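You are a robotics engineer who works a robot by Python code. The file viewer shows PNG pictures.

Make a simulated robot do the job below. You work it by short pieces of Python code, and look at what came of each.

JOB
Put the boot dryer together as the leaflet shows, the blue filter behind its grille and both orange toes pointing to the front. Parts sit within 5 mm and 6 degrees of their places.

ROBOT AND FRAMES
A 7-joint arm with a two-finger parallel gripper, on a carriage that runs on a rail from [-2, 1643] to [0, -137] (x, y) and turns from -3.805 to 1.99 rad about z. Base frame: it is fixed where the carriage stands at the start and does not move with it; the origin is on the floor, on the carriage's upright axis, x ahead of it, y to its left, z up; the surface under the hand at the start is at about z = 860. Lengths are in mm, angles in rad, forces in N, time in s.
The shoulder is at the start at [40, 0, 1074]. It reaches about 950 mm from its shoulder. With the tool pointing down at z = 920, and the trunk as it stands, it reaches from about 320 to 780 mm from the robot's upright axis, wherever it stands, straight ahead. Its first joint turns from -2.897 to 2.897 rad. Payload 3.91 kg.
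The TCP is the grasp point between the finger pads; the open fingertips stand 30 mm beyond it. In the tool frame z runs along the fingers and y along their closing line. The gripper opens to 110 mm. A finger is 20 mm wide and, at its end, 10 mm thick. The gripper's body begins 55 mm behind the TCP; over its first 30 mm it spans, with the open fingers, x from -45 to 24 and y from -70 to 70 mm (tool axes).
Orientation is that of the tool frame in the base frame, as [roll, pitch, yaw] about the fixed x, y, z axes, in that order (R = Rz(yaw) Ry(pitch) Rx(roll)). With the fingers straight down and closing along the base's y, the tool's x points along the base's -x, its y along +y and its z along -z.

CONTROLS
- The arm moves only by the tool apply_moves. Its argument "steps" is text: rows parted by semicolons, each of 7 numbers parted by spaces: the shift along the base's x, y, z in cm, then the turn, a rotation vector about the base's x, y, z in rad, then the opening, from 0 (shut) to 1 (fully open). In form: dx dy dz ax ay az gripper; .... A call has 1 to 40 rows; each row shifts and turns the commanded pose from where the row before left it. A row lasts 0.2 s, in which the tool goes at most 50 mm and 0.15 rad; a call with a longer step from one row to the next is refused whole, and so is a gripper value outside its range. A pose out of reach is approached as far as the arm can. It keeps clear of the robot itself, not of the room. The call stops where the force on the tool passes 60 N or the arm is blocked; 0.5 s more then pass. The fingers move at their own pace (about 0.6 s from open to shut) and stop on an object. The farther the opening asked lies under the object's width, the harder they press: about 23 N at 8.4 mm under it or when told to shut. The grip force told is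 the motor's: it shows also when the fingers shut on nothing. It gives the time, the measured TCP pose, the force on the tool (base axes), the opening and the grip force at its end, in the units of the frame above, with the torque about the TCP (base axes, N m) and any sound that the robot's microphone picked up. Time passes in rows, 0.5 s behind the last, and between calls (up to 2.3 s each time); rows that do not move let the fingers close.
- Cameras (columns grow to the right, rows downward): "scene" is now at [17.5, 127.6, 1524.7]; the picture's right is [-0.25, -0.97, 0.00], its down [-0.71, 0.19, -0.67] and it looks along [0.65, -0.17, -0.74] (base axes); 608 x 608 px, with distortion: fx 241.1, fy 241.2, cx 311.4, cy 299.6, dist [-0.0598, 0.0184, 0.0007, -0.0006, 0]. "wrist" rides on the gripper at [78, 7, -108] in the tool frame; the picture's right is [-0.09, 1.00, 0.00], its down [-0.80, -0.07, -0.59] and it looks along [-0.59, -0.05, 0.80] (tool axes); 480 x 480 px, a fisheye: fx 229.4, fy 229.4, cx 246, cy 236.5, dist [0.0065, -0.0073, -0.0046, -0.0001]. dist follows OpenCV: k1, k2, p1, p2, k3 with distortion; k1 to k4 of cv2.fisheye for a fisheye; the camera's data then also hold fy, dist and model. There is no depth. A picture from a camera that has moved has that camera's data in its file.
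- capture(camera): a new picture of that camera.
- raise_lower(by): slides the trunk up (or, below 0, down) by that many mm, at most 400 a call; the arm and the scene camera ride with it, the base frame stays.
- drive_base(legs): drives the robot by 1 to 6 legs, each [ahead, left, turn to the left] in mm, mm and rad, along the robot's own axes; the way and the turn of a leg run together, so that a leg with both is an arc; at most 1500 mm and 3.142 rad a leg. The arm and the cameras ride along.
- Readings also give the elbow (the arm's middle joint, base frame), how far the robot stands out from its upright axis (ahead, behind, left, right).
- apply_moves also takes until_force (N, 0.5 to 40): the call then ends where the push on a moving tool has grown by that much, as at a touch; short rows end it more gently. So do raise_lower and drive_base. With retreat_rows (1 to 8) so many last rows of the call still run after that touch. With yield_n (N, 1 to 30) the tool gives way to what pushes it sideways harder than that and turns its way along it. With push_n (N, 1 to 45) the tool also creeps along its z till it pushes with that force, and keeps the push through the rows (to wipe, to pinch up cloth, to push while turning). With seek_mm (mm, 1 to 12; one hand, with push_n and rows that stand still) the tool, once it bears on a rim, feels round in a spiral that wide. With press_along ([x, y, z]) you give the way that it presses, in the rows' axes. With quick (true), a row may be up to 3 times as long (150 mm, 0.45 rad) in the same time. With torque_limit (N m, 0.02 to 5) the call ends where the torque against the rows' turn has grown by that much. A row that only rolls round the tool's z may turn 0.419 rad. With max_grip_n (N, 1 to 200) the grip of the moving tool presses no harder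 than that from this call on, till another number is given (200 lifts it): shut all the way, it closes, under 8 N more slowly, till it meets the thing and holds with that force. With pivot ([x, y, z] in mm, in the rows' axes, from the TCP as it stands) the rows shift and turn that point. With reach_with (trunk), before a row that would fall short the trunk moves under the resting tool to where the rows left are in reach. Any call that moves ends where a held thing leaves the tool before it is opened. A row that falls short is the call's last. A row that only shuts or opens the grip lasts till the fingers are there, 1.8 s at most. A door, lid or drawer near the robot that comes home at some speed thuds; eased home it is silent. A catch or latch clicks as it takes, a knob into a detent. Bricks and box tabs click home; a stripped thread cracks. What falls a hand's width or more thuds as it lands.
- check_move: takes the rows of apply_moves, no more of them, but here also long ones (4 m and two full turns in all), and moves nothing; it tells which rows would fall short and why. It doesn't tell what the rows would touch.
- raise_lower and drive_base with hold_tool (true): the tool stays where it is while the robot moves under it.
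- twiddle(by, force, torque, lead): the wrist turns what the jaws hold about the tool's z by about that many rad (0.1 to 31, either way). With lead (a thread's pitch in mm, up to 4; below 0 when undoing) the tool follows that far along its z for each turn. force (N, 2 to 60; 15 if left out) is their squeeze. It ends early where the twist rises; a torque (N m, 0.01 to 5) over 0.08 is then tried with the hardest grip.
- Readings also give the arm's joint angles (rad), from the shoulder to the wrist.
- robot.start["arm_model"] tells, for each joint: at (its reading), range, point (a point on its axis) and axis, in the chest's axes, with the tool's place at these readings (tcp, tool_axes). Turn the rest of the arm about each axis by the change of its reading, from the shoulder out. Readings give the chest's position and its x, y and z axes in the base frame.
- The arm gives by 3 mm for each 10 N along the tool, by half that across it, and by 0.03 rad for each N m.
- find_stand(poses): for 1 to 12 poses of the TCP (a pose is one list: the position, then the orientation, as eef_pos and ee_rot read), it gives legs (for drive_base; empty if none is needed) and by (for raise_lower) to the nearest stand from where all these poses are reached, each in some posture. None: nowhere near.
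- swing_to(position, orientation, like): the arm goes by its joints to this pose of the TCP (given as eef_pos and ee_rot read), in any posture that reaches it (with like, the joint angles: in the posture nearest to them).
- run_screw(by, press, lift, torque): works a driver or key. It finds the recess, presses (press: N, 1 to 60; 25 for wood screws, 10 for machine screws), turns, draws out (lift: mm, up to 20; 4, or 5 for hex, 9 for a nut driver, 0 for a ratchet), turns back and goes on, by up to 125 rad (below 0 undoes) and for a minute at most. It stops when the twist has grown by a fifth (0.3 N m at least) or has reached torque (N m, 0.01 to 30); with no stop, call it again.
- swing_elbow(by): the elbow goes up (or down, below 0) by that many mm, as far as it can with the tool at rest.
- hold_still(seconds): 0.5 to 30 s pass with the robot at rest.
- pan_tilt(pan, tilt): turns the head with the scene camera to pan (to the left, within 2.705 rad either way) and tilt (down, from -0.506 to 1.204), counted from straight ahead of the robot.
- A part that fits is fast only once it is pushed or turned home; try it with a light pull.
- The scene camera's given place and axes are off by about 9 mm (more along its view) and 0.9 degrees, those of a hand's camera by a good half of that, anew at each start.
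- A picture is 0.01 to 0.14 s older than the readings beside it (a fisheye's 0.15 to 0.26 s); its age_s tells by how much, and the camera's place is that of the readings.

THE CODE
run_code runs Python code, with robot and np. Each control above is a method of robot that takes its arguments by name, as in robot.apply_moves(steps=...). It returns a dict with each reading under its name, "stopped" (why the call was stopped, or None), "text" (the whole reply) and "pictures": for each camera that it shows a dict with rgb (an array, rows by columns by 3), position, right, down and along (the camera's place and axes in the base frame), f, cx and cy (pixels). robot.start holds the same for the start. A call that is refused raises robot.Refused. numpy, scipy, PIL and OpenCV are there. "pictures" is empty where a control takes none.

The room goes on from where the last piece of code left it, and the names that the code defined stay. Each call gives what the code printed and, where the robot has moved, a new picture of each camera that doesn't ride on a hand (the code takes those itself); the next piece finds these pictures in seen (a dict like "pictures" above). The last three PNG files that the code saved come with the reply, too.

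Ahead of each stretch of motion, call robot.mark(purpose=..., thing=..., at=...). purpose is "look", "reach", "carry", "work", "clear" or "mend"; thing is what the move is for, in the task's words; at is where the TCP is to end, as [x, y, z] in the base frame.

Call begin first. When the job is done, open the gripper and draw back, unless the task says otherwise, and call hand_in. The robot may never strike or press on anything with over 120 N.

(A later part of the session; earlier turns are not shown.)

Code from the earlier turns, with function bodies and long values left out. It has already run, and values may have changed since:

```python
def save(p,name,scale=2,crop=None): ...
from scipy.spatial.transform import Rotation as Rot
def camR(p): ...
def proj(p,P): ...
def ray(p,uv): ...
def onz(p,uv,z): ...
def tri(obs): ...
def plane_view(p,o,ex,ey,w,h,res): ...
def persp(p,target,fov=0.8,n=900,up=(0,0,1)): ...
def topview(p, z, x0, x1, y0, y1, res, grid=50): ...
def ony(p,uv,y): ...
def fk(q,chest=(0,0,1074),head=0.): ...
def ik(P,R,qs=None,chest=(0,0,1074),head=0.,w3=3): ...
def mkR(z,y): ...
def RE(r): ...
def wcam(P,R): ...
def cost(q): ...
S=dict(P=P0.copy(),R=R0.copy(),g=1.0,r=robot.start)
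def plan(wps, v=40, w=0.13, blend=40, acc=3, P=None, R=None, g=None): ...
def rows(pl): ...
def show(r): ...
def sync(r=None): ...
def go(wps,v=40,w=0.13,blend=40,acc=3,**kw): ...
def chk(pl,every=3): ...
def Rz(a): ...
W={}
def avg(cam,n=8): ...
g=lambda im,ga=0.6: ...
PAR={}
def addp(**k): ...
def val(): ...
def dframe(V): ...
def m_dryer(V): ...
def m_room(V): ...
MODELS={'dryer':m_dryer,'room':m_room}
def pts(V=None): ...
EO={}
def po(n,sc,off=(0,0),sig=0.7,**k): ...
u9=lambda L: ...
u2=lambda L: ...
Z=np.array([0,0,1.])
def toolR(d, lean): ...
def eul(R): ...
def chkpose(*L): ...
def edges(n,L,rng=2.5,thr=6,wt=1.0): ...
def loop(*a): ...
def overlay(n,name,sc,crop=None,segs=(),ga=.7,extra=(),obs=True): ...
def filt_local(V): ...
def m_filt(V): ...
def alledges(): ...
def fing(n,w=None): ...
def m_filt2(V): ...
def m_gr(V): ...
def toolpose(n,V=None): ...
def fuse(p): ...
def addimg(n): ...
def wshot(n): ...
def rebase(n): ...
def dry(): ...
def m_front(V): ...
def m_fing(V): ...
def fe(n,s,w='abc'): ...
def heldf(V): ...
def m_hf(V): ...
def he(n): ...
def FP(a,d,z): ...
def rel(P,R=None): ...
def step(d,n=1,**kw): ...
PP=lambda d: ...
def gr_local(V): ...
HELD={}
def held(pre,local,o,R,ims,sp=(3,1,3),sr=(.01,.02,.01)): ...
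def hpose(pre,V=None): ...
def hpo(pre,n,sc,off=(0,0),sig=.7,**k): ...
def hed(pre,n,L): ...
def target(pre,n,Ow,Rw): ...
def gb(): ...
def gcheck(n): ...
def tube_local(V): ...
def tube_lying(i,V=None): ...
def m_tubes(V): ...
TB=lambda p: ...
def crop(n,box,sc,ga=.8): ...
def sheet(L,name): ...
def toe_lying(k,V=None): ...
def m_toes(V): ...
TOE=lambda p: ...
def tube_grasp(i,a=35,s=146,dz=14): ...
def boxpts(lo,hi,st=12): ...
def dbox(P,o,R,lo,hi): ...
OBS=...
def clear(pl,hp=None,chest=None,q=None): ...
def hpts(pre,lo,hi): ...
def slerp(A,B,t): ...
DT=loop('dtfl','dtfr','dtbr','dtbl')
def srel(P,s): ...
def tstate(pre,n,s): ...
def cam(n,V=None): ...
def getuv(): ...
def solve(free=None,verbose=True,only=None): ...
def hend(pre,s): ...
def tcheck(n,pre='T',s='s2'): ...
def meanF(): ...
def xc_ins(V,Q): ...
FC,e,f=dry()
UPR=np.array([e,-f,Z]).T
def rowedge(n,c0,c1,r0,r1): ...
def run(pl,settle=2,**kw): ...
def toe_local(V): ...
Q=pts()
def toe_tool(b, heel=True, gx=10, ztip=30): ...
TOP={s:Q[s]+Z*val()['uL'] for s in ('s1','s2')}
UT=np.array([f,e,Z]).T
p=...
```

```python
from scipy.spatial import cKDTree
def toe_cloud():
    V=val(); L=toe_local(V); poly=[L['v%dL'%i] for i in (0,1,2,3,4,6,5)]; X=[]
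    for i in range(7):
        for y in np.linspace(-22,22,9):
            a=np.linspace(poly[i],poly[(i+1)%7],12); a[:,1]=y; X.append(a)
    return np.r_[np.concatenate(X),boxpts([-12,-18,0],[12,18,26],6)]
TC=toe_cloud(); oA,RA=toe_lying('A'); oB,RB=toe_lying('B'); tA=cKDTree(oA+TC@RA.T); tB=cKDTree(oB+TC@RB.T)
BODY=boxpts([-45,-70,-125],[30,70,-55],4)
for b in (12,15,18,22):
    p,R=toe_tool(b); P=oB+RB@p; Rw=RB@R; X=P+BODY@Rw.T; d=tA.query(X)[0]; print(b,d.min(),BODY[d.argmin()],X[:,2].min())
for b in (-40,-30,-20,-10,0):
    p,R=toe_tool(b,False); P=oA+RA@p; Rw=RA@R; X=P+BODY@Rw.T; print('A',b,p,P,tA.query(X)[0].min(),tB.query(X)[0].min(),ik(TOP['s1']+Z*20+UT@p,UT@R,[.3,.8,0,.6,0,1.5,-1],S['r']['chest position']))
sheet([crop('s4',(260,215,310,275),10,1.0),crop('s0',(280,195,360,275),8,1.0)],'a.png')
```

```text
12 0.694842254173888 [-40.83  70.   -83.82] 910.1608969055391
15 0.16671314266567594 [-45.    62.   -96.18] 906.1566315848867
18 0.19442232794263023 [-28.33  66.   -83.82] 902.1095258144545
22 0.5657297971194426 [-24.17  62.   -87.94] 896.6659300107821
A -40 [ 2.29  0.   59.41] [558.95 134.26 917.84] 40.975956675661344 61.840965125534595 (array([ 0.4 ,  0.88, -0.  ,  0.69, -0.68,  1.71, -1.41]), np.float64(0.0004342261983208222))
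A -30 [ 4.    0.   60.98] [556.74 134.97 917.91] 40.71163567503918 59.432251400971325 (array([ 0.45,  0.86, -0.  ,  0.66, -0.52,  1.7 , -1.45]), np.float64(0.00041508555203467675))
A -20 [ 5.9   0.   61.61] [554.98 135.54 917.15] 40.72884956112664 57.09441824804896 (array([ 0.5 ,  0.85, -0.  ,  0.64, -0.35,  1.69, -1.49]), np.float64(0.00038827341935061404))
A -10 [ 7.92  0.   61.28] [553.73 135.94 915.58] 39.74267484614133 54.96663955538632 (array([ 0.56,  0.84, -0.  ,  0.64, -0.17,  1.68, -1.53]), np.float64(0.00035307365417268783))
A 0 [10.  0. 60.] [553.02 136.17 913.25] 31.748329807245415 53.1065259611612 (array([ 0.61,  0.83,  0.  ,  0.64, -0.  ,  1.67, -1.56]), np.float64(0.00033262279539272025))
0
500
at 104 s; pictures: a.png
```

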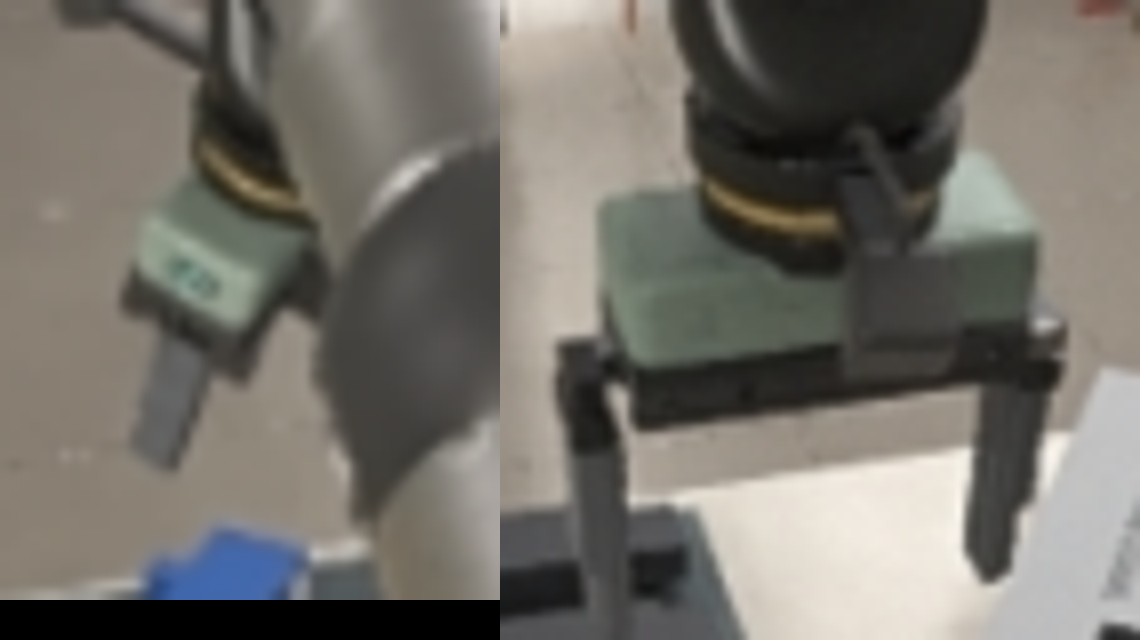

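```python
OBS['tube2']=(Q['s1'],UPR,[-22,-16,0],[22,16,221])
pA,RtA=toe_tool(-20,False,gx=10); PA=oA+RA@pA; RAw=RA@RtA
p=S['P'].copy(); R=S['R'].copy()
robot.mark(purpose='clear',thing='second tube',at=(p+f*72+Z*60).tolist())
r=robot.apply_moves(steps='0 0 0 0 0 0 0.65'); S['g']=.65; show(r)
pl=plan([(p+f*72+Z*60,R),([480,-205,1190],slerp(R,RAw,.4)),([490,-60,1150],slerp(R,RAw,.75)),(PA-RAw[:,2]*110,RAw),(PA-RAw[:,2]*62,RAw)],blend=45,w=.14); chk(pl); clear(pl)
```

```text
t 104.3 pos [581.4, -215.4, 1065.0] err [-0.2  0.1 -0.3] rerr [-0.1 -0.2 -0.2] F [0.2, -0.4, 0.0] T [-0.06, -0.04, -0.02] w 71.8 0.1 
 q [1.166, 1.108, 0.677, 1.016, 0.365, 1.318, -1.841] elb [202.3, -149.6, 1281.4] chest [0.4, 165.4, 1138.4] stop None
  | mean force: [-0.37, 0.13, 0.64]
  | joints allow a turn about the tool's z of: [5.061, -1.571]
19 rows
every row is in reach
0 [ 581.6 -215.5 1065.3] [ 0.87  1.02  0.01  1.01  0.91  1.5  -2.07] 0.0 [ 262.22  -95.97 1306.62]
3 [ 544.51 -260.66 1117.53] [ 0.95  0.99 -0.    0.9   0.89  1.63 -2.  ] 0.0 [ 238.94 -109.21 1314.42]
6 [ 493.91 -220.61 1174.85] [ 0.95  0.58 -0.    1.42  0.83  1.3  -1.79] 0.0 [ 179.67  -29.81 1435.58]
9 [ 485.65 -123.01 1167.38] [ 0.77  0.28 -0.    1.84  0.73  0.87 -1.38] 0.0 [ 141.98   66.39 1492.95]
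12 [ 496.03  -15.09 1121.87] [ 0.47  0.18 -0.    2.08  0.49  0.51 -0.78] 0.0 [ 134.58  117.23 1505.33]
15 [ 509.4    84.43 1059.53] [ 0.17  0.25 -0.    2.18  0.03  0.31  0.02] 0.0 [ 170.76  142.81 1496.63]
18 [529.64 143.73 987.41] [-0.    0.45 -0.    2.14 -0.48  0.24  0.77] 0.0 [ 238.4   166.15 1464.94]
19 [534.07 142.3  975.13] [ 0.    0.48 -0.    2.13 -0.53  0.21  0.81] 0.0 [ 249.67  165.34 1457.84]
('fing', 'tube2') [(0, 12), (1, 12), (2, 13), (3, 24), (4, 34), (5, 34), (6, 35), (7, 36), (8, 37), (9, 56)]
('body', 'tube2') [(0, 12), (1, 22), (2, 43)]
('arm', 'tube2') [(0, 44), (1, 54)]
('cam', 'board') [(5, 56), (6, 57)]
('fing', 'toeA') [(17, 40), (18, 20), (19, 14)]
('fing', 'toeB') [(18, 59), (19, 52)]
end q [ 0.    0.48 -0.    2.13 -0.53  0.21  0.81] 0.000262531206458287
at 104 s; pictures: scene
```

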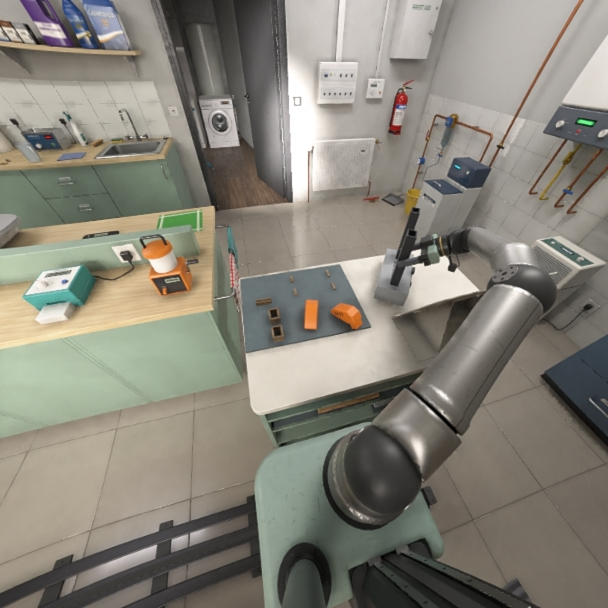

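```python
pA,RtA=toe_tool(-32,False,gx=10); PA=oA+RA@pA; RAw=RA@RtA
pl=plan([(p+f*72+Z*60,R),([478,-207,1190],slerp(R,RAw,.4)),([495,-60,1150],slerp(R,RAw,.75)),(PA-RAw[:,2]*110,RAw),(PA-RAw[:,2]*60,RAw)],blend=45,w=.14); chk(pl,0); clear(pl)
k=6
robot.mark(purpose='reach',thing='first orange toe',at=PA.tolist())
r=run(pl)
w34=wshot('w34'); W['s7']=avg('scene'); addimg('s7')
TOE=lambda p:[(p+a+s,p+b+s) for s in 'LR' for a,b in loop('v0','v1','v2','v3','v4','v6','v5')+loop('pb','pf','qf','qb')]+[(p+a+'L',p+a+'R') for a in ('pb','pf','v0','v1','v2','v3','v4')]
overlay('w34','a.png',2.6,(0,0,480,330),TOE('A')+TOE('B')+loop('m00','m01','m11','m10'),ga=.9)
overlay('w34','b.png',6,(170,90,320,290),ga=1)
```

```text
19 rows
every row is in reach
('fing', 'tube2') [(0, 12), (1, 12), (2, 13), (3, 25), (4, 35), (5, 36), (6, 37), (7, 39), (8, 37), (9, 52)]
('body', 'tube2') [(0, 12), (1, 23), (2, 43)]
('arm', 'tube2') [(0, 44), (1, 54)]
('cam', 'board') [(5, 59)]
('fing', 'toeA') [(17, 36), (18, 16), (19, 14)]
('fing', 'toeB') [(18, 59), (19, 51)]
end q [ 0.04  0.55 -0.    1.94 -0.09  0.51  0.35] 1.754629239534538e-05
t 108.7 pos [550.0, 137.9, 974.4] err [ 1.55  0.25 -2.86] rerr [-0.3  0.2  0.2] F [0.2, 0.4, 0.4] T [-0.04, 0.0, -0.01] w 71.8 0.0 
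 q [0.168, 0.56, 0.161, 1.936, -0.265, 0.52, 0.494] elb [270.5, 133.2, 1442.2] chest [0.4, 165.4, 1138.4] stop None
  | mean force: [0.08, -0.44, -0.53]
  | joints allow a turn about the tool's z of: [3.665, -4.189]
at 109 s; pictures: scene, a.png, b.png
```

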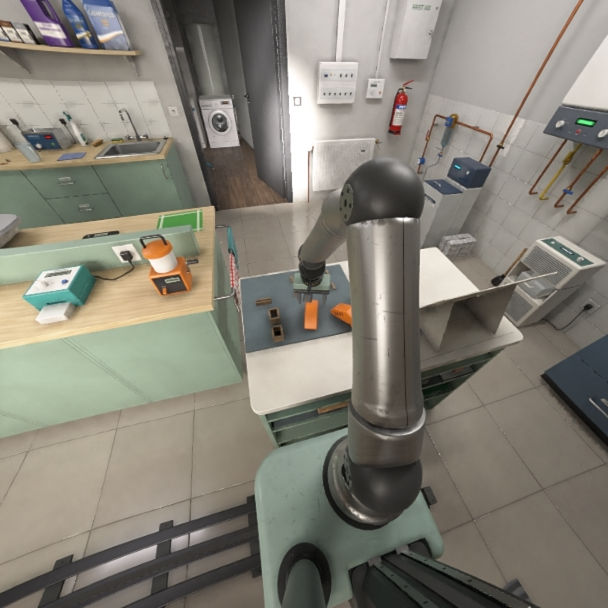

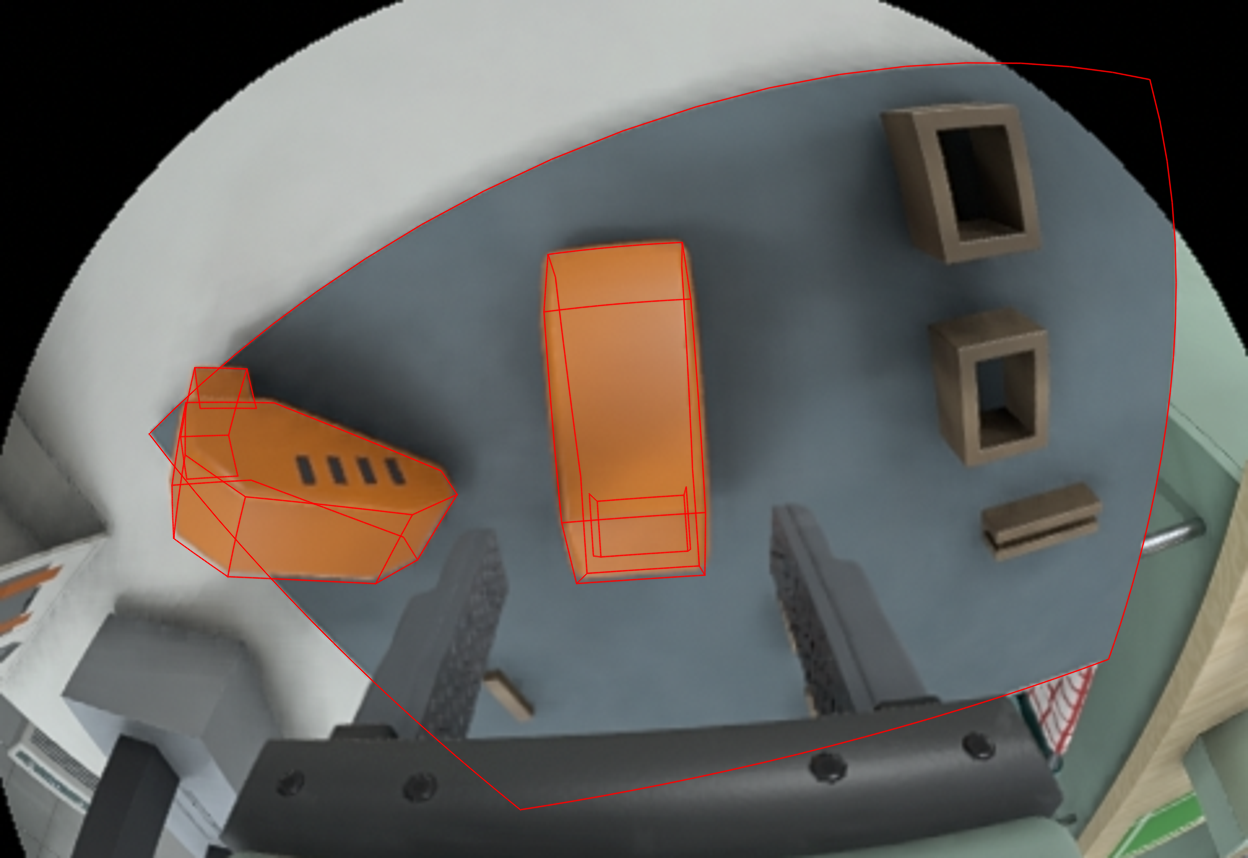

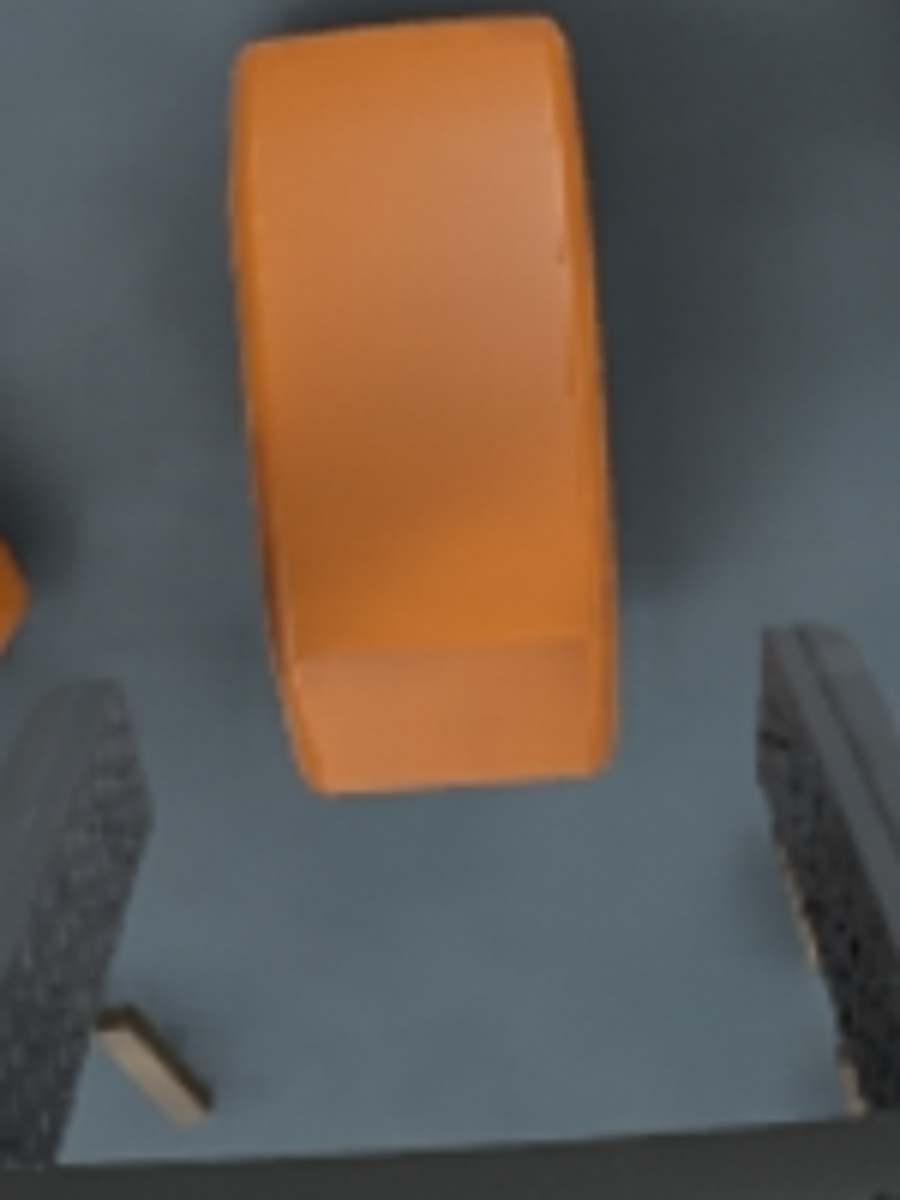

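```python
CRE=lambda p:[(p+'v%dL'%i,p+'v%dR'%i,.12,.88) for i in (1,2,4)]
for i in range(2):
    edges('w34',CRE('A')+[('m00','m01',.2,.8),('BpbL','BpfL'),('BpbL','BqbL',0,.7),('BpfL','BqfL',0,.7),('Bv2L','Bv2R',.1,.9),('Bv1L','Bv1R',.1,.9),('dbfl','dtfl')],2.2-i*.7,4)
    solve(['w34_*','o*'],verbose=i==1,only=['w34','w32','w23','w7','w0','w24','w12','s2'])
rebase('w34'); oA,RA=toe_lying('A'); PA=oA+RA@pA; RAw=RA@RtA; print(S['P'],PA)
r=go([(PA-RAw[:,2]*30,RAw,.58),(PA,RAw,.58)],v=18,acc=2,blend=10)
w35a=wshot('w35a')
edges('w35a',CRE('A'),3,4); solve(['w35a_*'],only=['w35a'])
overlay('w35a','a.png',2.6,(0,0,480,330),TOE('A')+TOE('B')+loop('m00','m01','m11','m10'),ga=.9)
```

```text
cost 159.6 oW=41.09(0.46) oa=35.48(0.26) ob=23.24(0.24) ol=25.71(0.36) o0x=-17.43(0.64) o1x=-19.52(0.54) o1z=52.96(0.23) o2x=-1.969(0.76) o2z=73.68(0.14) o3x=57.71(1.2) o3z=86(0.76) o4x=82.61(0.88) o4z=76.76(1.3) o5x=18.34(0.8) oAx=589(0.3) oAy=124.5(0.17) oAa=2.83(0.0038) oBx=471.5(0.26) oBy=-7.267(0.24) oBa=0.5306(0.0053) op=0.7096(0.012) o6x=81.06(1.5) o6z=63.66(1.4) oc=38(2) w34_0=0.325(0.44) w34_1=0.5352(0.31) w34_2=-0.0653(0.47) w34_3=-2.145e-05(0.0014) w34_4=0.0008952(0.0011) w34_5=0.0001455(0.0011)
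  res ('s2', 'Bv3L') [ 2.1 -1.6]
  res ('s2', 'm00', 'm01') (np.float64(-0.91), 40)
  res ('w32', 'BpbL', 'BqbL') (np.float64(0.56), 11)
  res ('w0', 'BpbL', 'BqbL') (np.float64(-0.98), 9)
  res ('w34', 'm00', 'm01') (np.float64(0.74), 39)
  res ('w34', 'BpbL', 'BqbL') (np.float64(0.5), 8)
[549.73 138.28 975.78] [557.14 134.81 918.13]
t 110.2 pos [556.4, 135.6, 919.6] err [-0.74  0.79  1.47] rerr [-0.2  0.1 -0.2] F [-0.2, 0.1, 0.2] T [0.02, -0.04, 0.02] w 62.9 0.1 
 q [0.15, 0.688, 0.134, 1.915, -0.323, 0.421, 0.553] elb [309.6, 128.7, 1409.1] chest [0.3, 165.4, 1138.5] stop None
  | mean force: [0.38, -0.13, -0.39]
  | joints allow a turn about the tool's z of: [3.665, -4.189]
cost 5.5 w35a_0=-0.05106(0.7) w35a_1=-1.204(0.21) w35a_2=0.5732(0.18) w35a_3=0.0005537(0.0014) w35a_4=-3.59e-06(0.0015) w35a_5=0.0001117(0.0015)
at 110 s; pictures: scene, a.png
```

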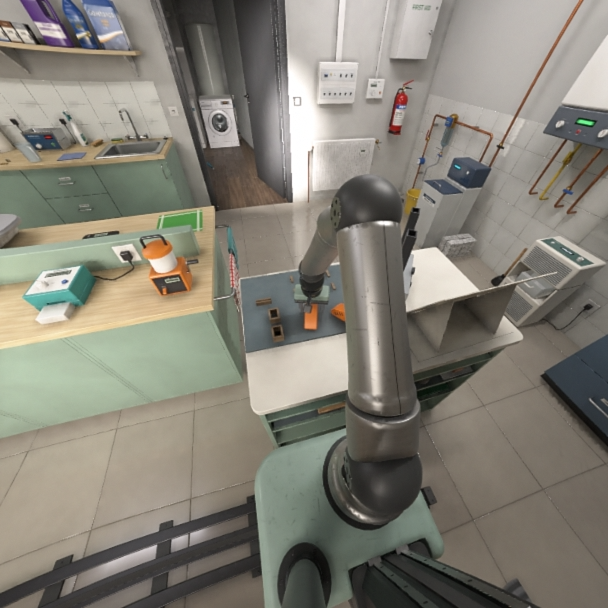

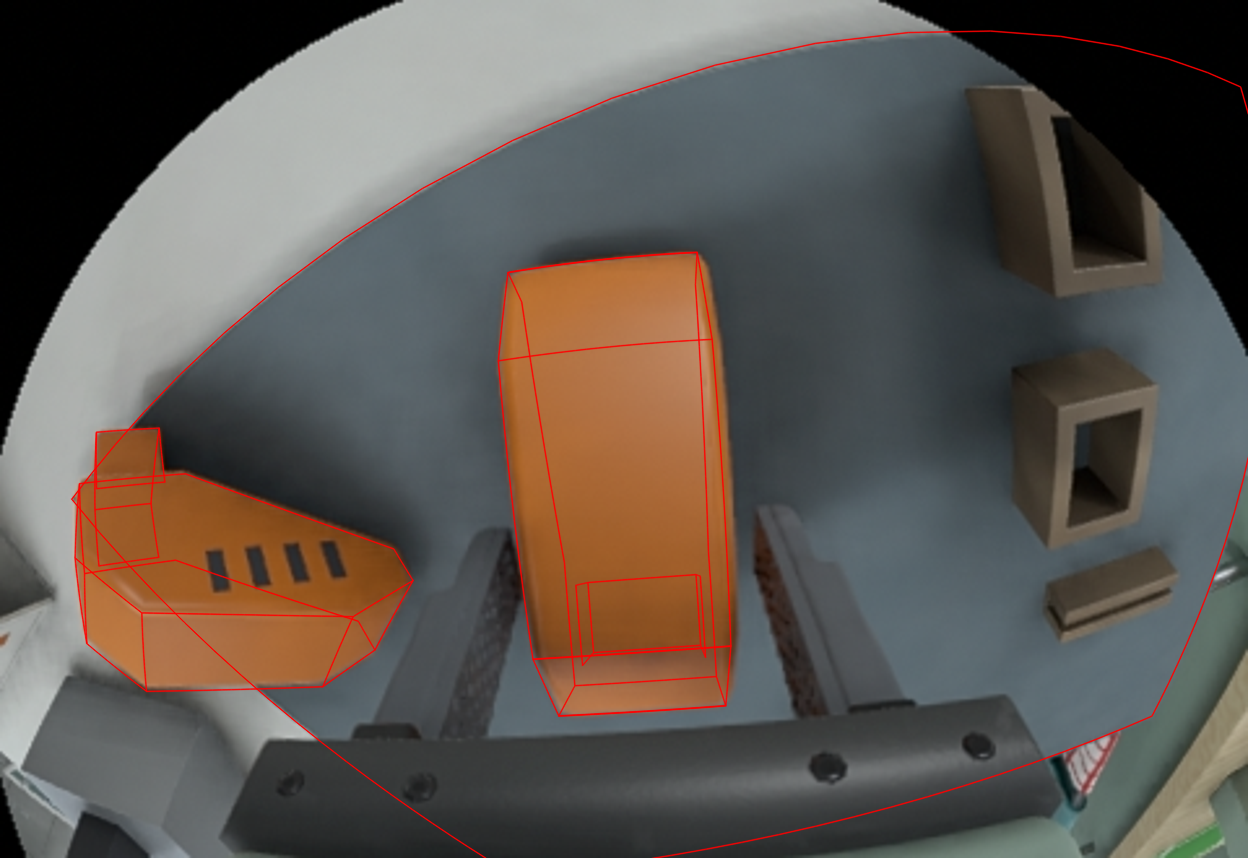

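```python
r=robot.apply_moves(steps='0 0 0 0 0 0 0'); S['g']=0; show(r)
w35=wshot('w35'); OBS.pop('toeA')
Pt,Rt=toolpose('w35a'); o=Rt.T@(oA-Pt); print(o,Rot.from_matrix(Rt.T@RA@RtA).as_rotvec())
pit=Rot.from_matrix(Rt.T@RA@RtA).as_rotvec()[1]
held('H',toe_local,o*[1,0,1],Rot.from_rotvec([0,pit,0]).as_matrix()@RtA.T,['w35'],sp=(.7,.4,.7),sr=(.005,.007,.005))
Q=pts(); FC,e,f=dry()
Pn,Rn=target('H',None,TOP['s1']+Z*16-e*72-f*38,UT); print(Pn)
pl=plan([(PA+Z*70,RAw),([555,10,1200],slerp(RAw,Rn,.65)),(Pn,Rn)],blend=80,acc=4,w=.12,v=38); chk(pl)
o,R=hpose('H'); clear(pl,o+TC@R.T)
```

```text
t 111.2 pos [556.4, 135.5, 919.6] err [-0.74  0.69  1.47] rerr [-0.2  0.1 -0.2] F [0.0, -0.2, -0.8] T [0.01, -0.01, -0.03] w 43.4 22.5 
 q [0.15, 0.688, 0.136, 1.915, -0.323, 0.421, 0.553] elb [309.6, 128.7, 1409.1] chest [0.4, 165.4, 1138.5] stop None
  | mean force: [-0.15, 0.03, -0.08]
  | joints allow a turn about the tool's z of: [3.665, -4.189]
[-36.7   -0.26  49.75] [-0. -0. -0.]
[ 547.19 -138.43 1231.53]
17 rows
every row is in reach
0 [557.14 134.81 918.13] [ 0.05  0.68  0.01  1.91 -0.12  0.4   0.37] 0.0 [ 309.33  152.42 1409.32]
3 [557.12 133.45 973.23] [ 0.05  0.57  0.    1.91 -0.08  0.52  0.32] 0.0 [ 278.22  154.52 1437.09]
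6 [ 556.4    91.5  1061.66] [ 0.11  0.49  0.    1.74 -0.1   0.91 -0.01] 0.0 [ 250.81  142.06 1456.33]
9 [ 555.59   44.54 1141.37] [ 0.16  0.48  0.    1.52 -0.19  1.26 -0.36] 0.0 [ 246.42  132.14 1458.32]
12 [ 553.23  -21.42 1201.74] [ 0.23  0.52 -0.    1.32 -0.33  1.5  -0.75] 0.0 [ 255.71  115.56 1449.93]
15 [ 548.56 -112.5  1226.02] [ 0.33  0.59 -0.    1.17 -0.49  1.56 -1.15] 0.0 [ 269.37   86.56 1433.77]
17 [ 547.19 -138.43 1231.53] [ 0.36  0.61 -0.    1.13 -0.54  1.56 -1.26] 0.0 [ 272.58   77.83 1428.76]
('fing', 'table') [(0, 21), (1, 31), (2, 49)]
('fing', 'toeB') [(0, 29), (1, 32), (2, 42), (3, 58)]
('body', 'toeB') [(0, 51), (1, 57)]
('held', 'table') [(0, 1), (1, 10), (2, 29), (3, 56)]
('held', 'toeB') [(0, 43), (1, 43), (2, 49), (3, 59)]
('fing', 'tube2') [(15, 57), (16, 50), (17, 48)]
('held', 'tube2') [(15, 56), (16, 42), (17, 36)]
end q [ 0.36  0.61 -0.    1.13 -0.54  1.56 -1.26] 2.5268324242659563e-05
at 111 s; pictures: scene
```

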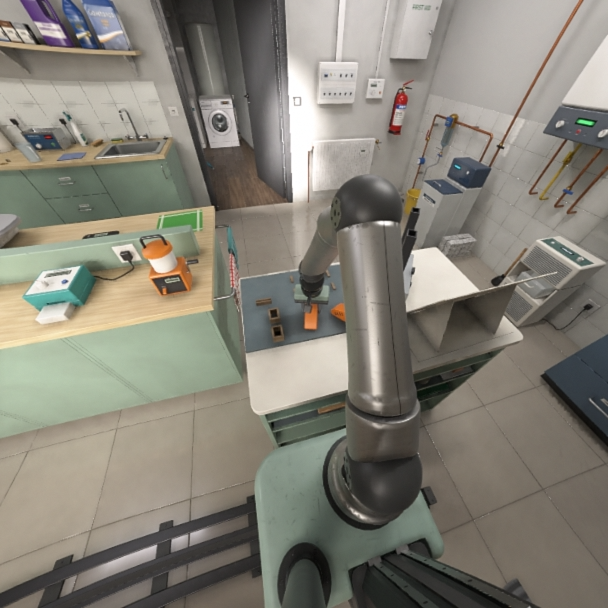

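```python
robot.mark(purpose='carry',thing='first orange toe',at=target('H',None,TOP['s1']-Z*25,UT)[0].tolist())
r=run(pl)
w36=wshot('w36'); W['w36']['rgb']=avg('wrist',10)['rgb']; HELD['H']['ims'].append('w36'); W['s8']=avg('scene'); addimg('s8')
for s in '12': addp(**{'x%se'%s:(0,.4),'x%sf'%s:(0,.4),'x%sa'%s:(0,.006),'x%sb'%s:(0,.006),'x%sc'%s:(0,.012)})
def stand(s,V):
    o,R=dframe(V); c=o+R@[(-1 if s=='1' else 1)*V['ss']/2+V['x%se'%s],V['so']+V['x%sf'%s],V['dH']]
    R=R@Rot.from_rotvec([V['x%s%s'%(s,k)] for k in 'abc']).as_matrix(); return c-R[:,2]*V['ul'],R
def m_stand(V):
    Q={};L=tube_local(V)
    for s in '12':
        o,R=stand(s,V)
        for k,p in L.items(): Q['X'+s+k]=o+R@p
        Q['top'+s]=o+R[:,2]*(V['ul']+V['uL'])
    return Q
MODELS['stand']=m_stand
MO=lambda p:[(p+a,p+b) for a,b in loop('ta','tb','tc','td')+loop('ia','ib','ic','id')]
overlay('w36','a.png',2.6,(0,0,480,330),TOE('Hw36')+MO('X1')+MO('X2')+DT,ga=.7)
uv=proj(cam('w36'),pts()['top1'])[0].astype(int); box=(uv[0]-50,uv[1]-45,uv[0]+70,uv[1]+45); print(box)
overlay('w36','b.png',10,box,ga=.6)
```

```text
t 115.1 pos [546.9, -137.9, 1232.7] err [-0.29  0.53  1.17] rerr [0.  0.  0.1] F [-0.1, -1.0, -0.2] T [0.03, 0.0, -0.02] w 43.4 22.9 
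 q [0.532, 0.621, 0.3, 1.133, -0.693, 1.625, -1.18] elb [261.8, 49.3, 1427.7] chest [0.4, 165.5, 1138.6] stop None
  | mean force: [-0.29, -0.18, -0.51]
  | joints allow a turn about the tool's z of: [5.061, -1.92]
(np.int64(119), np.int64(155), np.int64(239), np.int64(245))
at 115 s; pictures: scene, a.png, b.png
```

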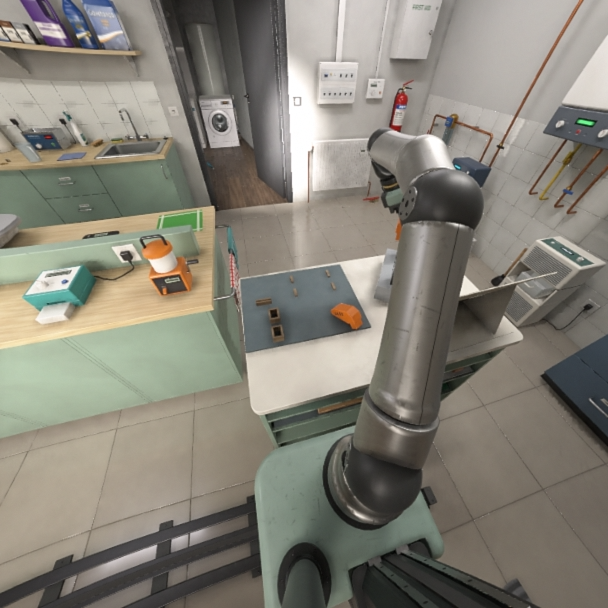

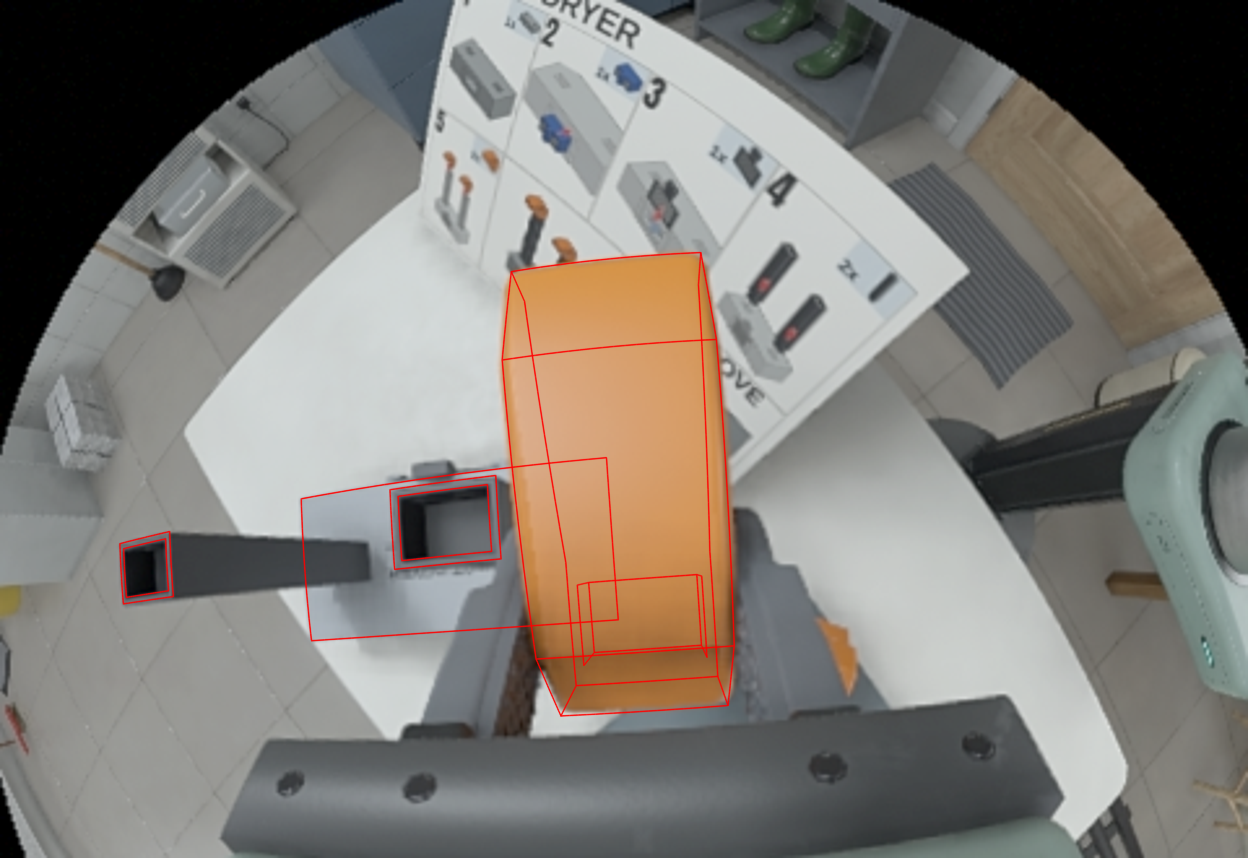

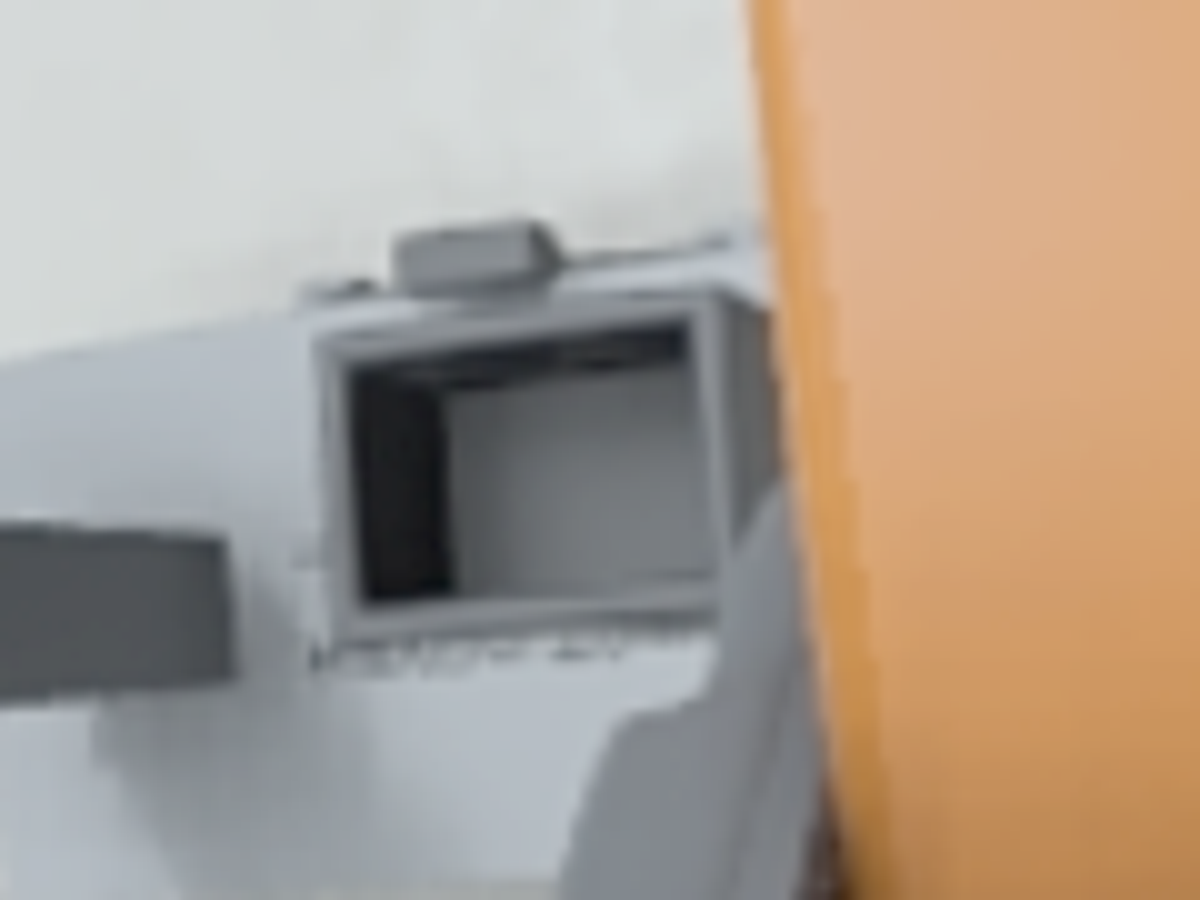

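```python
po('w36',10,(119,155),sig=.4,X1ib=(344,366),X1ia=(692,318),X1ic=(359,609),X1tb=(314,338),X1tc=(330,646))
po('w32',2.6,X2tb=(100,813),X2ta=(170,828))
for i in range(2):
    edges('w36',[('X1ia','X1ib'),('X1ib','X1ic'),('X1ic','X1id',0,.3),('X1ia','X1id',0,.6),('X1tb','X1tc'),('X1ta','X1tb',0,.4),('X2ia','X2ib'),('X2ib','X2ic'),('X2ic','X2id'),('X2id','X2ia'),('X2tb','X2tc'),('X2ta','X2sa'),('X2td','X2sd'),('X2sa','X2sd'),('dtfr','dtbr',0,.25),('dtfr','dtfl',0,.3),('dtbr','dtbl',0,.4)]+CRE('Hw36'),2.5-i,4)
    edges('w35',CRE('Hw35'),2.5-i,4)
    edges('w32',[('X2sb','X2tb',.1,1),('X2sd','X2td',0,.5),('X2ta','X2tb')],2.5-i,4)
    solve(['w36_*','w32_*','x*','H*','uL','uia','uib','uB'],verbose=i==1,only=['w36','w35','w32'])
def tstate2(pre,n,s):
    P,R=toolpose(n); o,Rh=hpose(pre); a=Rot.from_matrix(R@Rh@UT.T).as_rotvec()*57.3
    print('end (along,out,up)',srel(P+R@o,s),'rot e,f,z',np.array([a@e,a@f,a[2]]),'pose corr',P-W[n]['P'],'vs cmd',P-W[n]['Pc'])
tstate2('H','w36','top1'); print(srel(pts()['top1'],'s1'),srel(pts()['top2'],'s2'))
overlay('w36','b.png',4,(30,80,310,300),ga=.7)
sheet([crop(n,(190,225,300,290),4,1) for n in ('w35a','w35','w36')],'a.png')
```

```text
cost 56.6 uB=31.18(0.21) uL=219.4(0.096) uia=37.17(0.24) uib=24.82(0.2) w32_0=-0.6946(0.28) w32_1=0.8367(0.29) w32_2=0.4503(0.21) w32_3=-0.001574(0.001) w32_4=0.000958(0.00075) w32_5=-0.0004118(0.00067) Hp0=-36.51(0.11) Hr0=0.0004631(0.0045) Hp1=-8.869e-05(0.4) Hr1=0.002149(0.0031) Hp2=50.33(0.22) Hr2=-0.0004547(0.004) w36_0=0.08372(0.54) w36_1=-0.2578(0.49) w36_2=0.3664(0.52) w36_3=-0.0001944(0.0011) w36_4=0.001246(0.001) w36_5=0.0003312(0.0014) x1e=-0.07749(0.38) x1f=0.02762(0.38) x1a=-0.0008119(0.0022) x1b=-0.004678(0.0024) x1c=0.004861(0.0057) x2e=0.08171(0.29) x2f=0.1019(0.28) x2a=-0.001727(0.0017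) x2b=-0.002174(0.0021) x2c=0.0004665(0.0073)
  res ('w36', 'X2tb', 'X2tc') (np.float64(-1.15), 23)
end (along,out,up) [-72.5  -36.96  16.47] rot e,f,z [-0.14 -0.15  0.08] pose corr [-1.08  0.02 -0.33] vs cmd [-1.37  0.55  0.84]
[ -1.1   -0.2  219.43] [ -0.4   -0.48 219.43]
0
440
880
at 115 s; pictures: b.png, a.png
```

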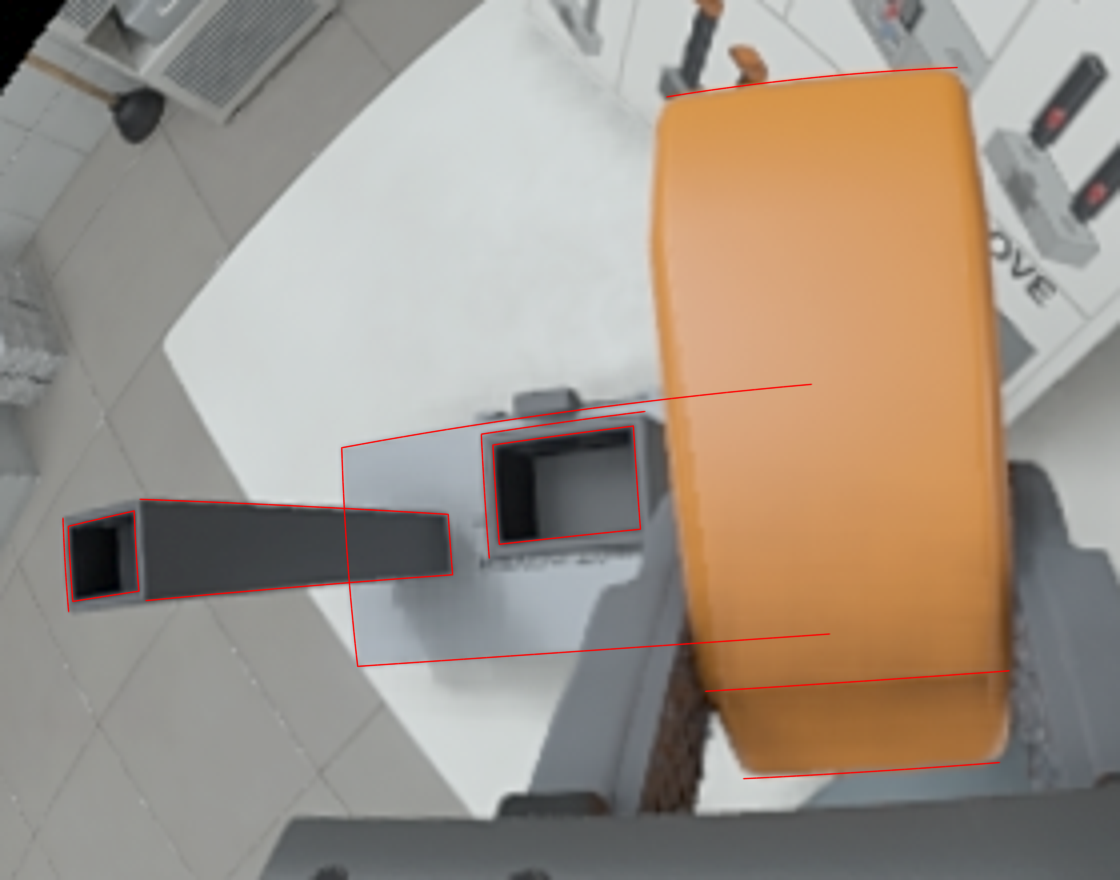

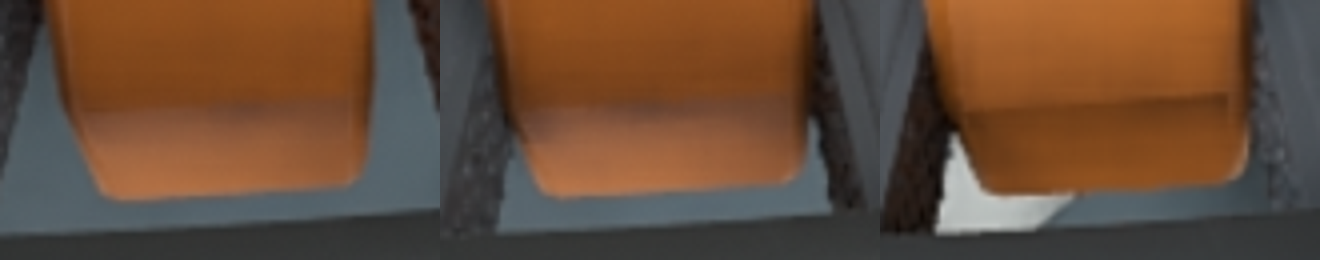

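```python
EO.pop(('w36','X2tb','X2tc'))
rebase('w36'); Q=pts(); Pn,Rn=target('H',None,Q['top1']+Z*6,UT)
r=go([(Pn+Z*8-e*8-f*4,Rn),(Pn,Rn)],v=20,acc=3,blend=10)
def toecheck(n,pre,s,L):
    wshot(n); W[n]['rgb']=avg('wrist',8)['rgb']; HELD[pre]['ims'].append(n)
    for i in range(2):
        edges(n,L,2.5-i,4); solve([n+'_*'],only=[n],verbose=i==1)
    tstate2(pre,n,s)
LX2=[('X2ia','X2ib'),('X2ib','X2ic'),('X2ic','X2id'),('X2id','X2ia'),('X2ta','X2sa',0,.5),('X2td','X2sd',0,.3),('dtfr','dtbr',0,.25),('dtfr','dtfl',0,.3)]
toecheck('w37','H','top1',LX2)
overlay('w37','a.png',4,(30,80,330,300),CRE('Hw37')+MO('X1')+[('Hw37'+a,'Hw37'+b) for a,b in loop('pbL','pbR','pfR','pfL')],ga=.7)
```

```text
t 117.0 pos [584.4, -211.5, 1223.1] err [ 1.3  -1.37  1.21] rerr [ 0.  -0.4  0.2] F [-0.4, 0.1, -0.8] T [0.04, -0.02, -0.01] w 43.4 22.9 
 q [0.539, 0.862, 0.257, 0.721, -0.735, 1.702, -1.356] elb [316.4, 14.7, 1358.0] chest [0.5, 165.3, 1138.6] stop None
  | mean force: [0.51, -0.64, -0.31]
  | joints allow a turn about the tool's z of: [4.538, -1.745]
cost 7.2 w37_0=0.3846(0.47) w37_1=0.646(0.34) w37_2=0.4252(0.5) w37_3=-0.001517(0.0011) w37_4=0.0008946(0.0011) w37_5=-0.0003546(0.0014)
end (along,out,up) [ 1.4  -0.56  7.21] rot e,f,z [0.26 0.21 0.1 ] pose corr [-0.18  0.91 -0.02] vs cmd [ 1.12 -0.46  1.19]
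at 117 s; pictures: scene, a.png
```

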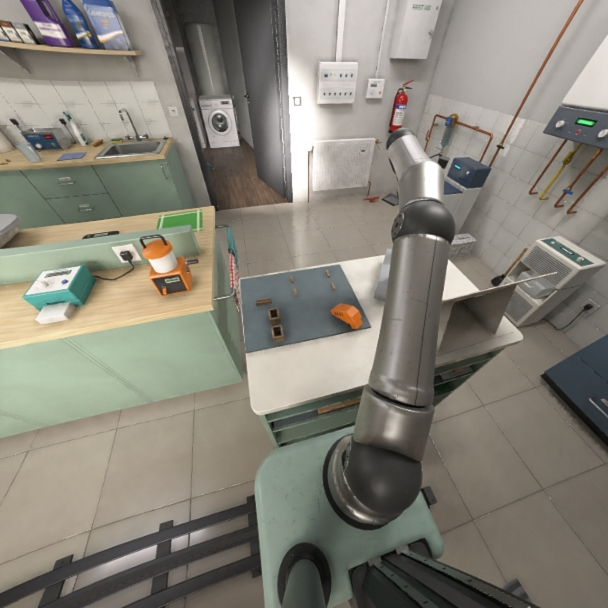

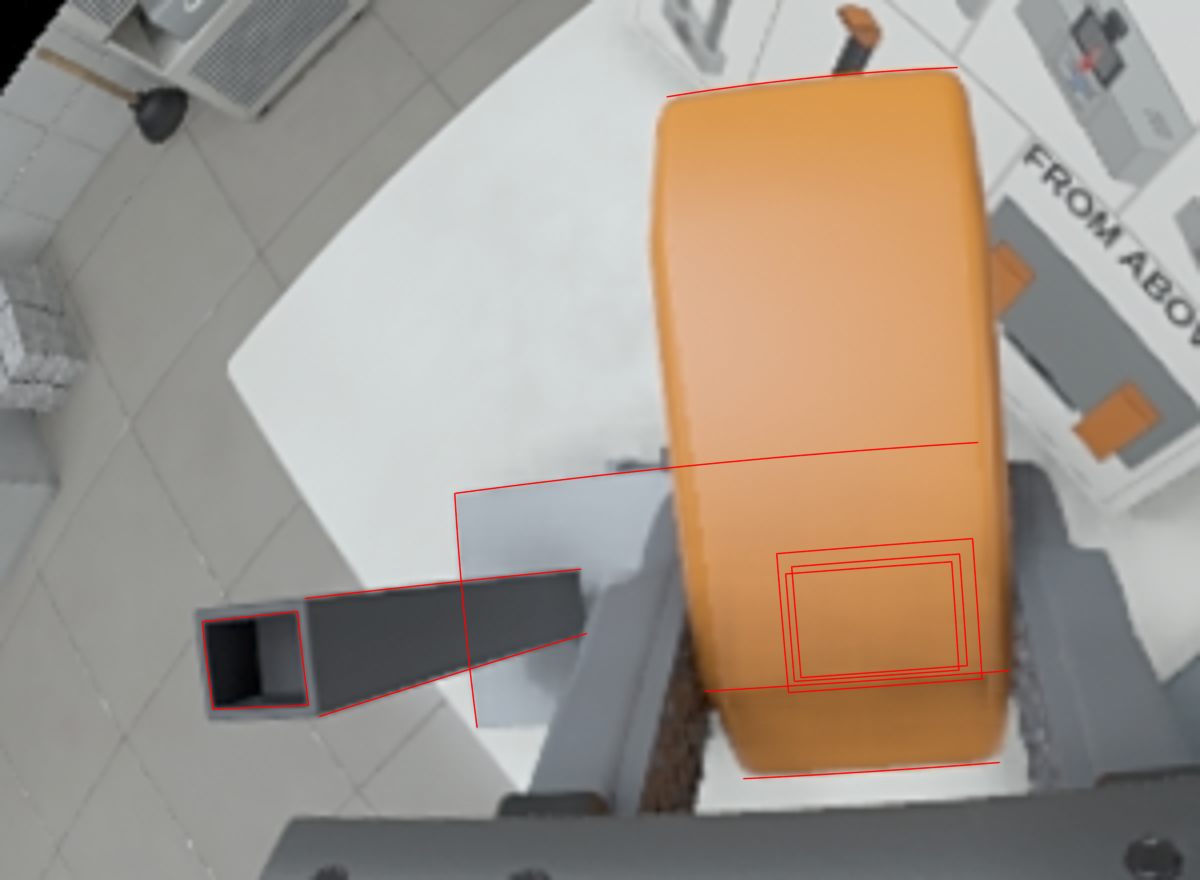

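```python
rebase('w37'); p=S['P']-e*1.1+f*.6
r=go([(p-Z*3,),(p-Z*37,)],v=3,acc=2,blend=1,until_force=6,settle=0); hend('H','top1')
toecheck('w38','H','top1',LX2)
overlay('w38','a.png',4,(30,80,330,300),CRE('Hw38')+MO('X1')+[('Hw38'+a,'Hw38'+b) for a,b in loop('pbL','pbR','pfR','pfL')],ga=.7)
```

```text
t 120.2 pos [581.4, -210.7, 1193.2] err [-1.58 -0.27  7.12] rerr [ 0.1 -0.3 -0.2] F [-0.2, -0.2, 0.8] T [0.13, -0.19, 0.02] w 43.4 22.9 
 q [0.555, 0.843, 0.255, 0.841, -0.721, 1.616, -1.299] elb [306.4, 14.2, 1365.1] chest [0.4, 165.5, 1138.5] stop stopped in row 14: the force on the tool changed by as much as was asked; the commanded pose now lies on the row's line, as far along as the tool got
  | joints allow a turn about the tool's z of: [4.538, -1.745]
  | stopped in row 14: the force on the tool changed by as much as was asked; the commanded pose now lies on the row's line, as far along as the tool got
end [ -0.64   0.92 -22.65] F e,f,z [-0.05  0.28  0.8 ] T [0.22 0.08 0.02]
cost 7.7 w38_0=-0.05244(0.47) w38_1=0.03905(0.32) w38_2=0.1544(0.45) w38_3=-0.001309(0.0011) w38_4=0.0008165(0.0011) w38_5=0.0004584(0.0014)
end (along,out,up) [ -0.38   0.51 -22.94] rot e,f,z [ 0.55  0.36 -0.05] pose corr [ 0.43  0.13 -0.29] vs cmd [ 0.43  0.13 -0.29]
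at 120 s; pictures: scene, a.png
```

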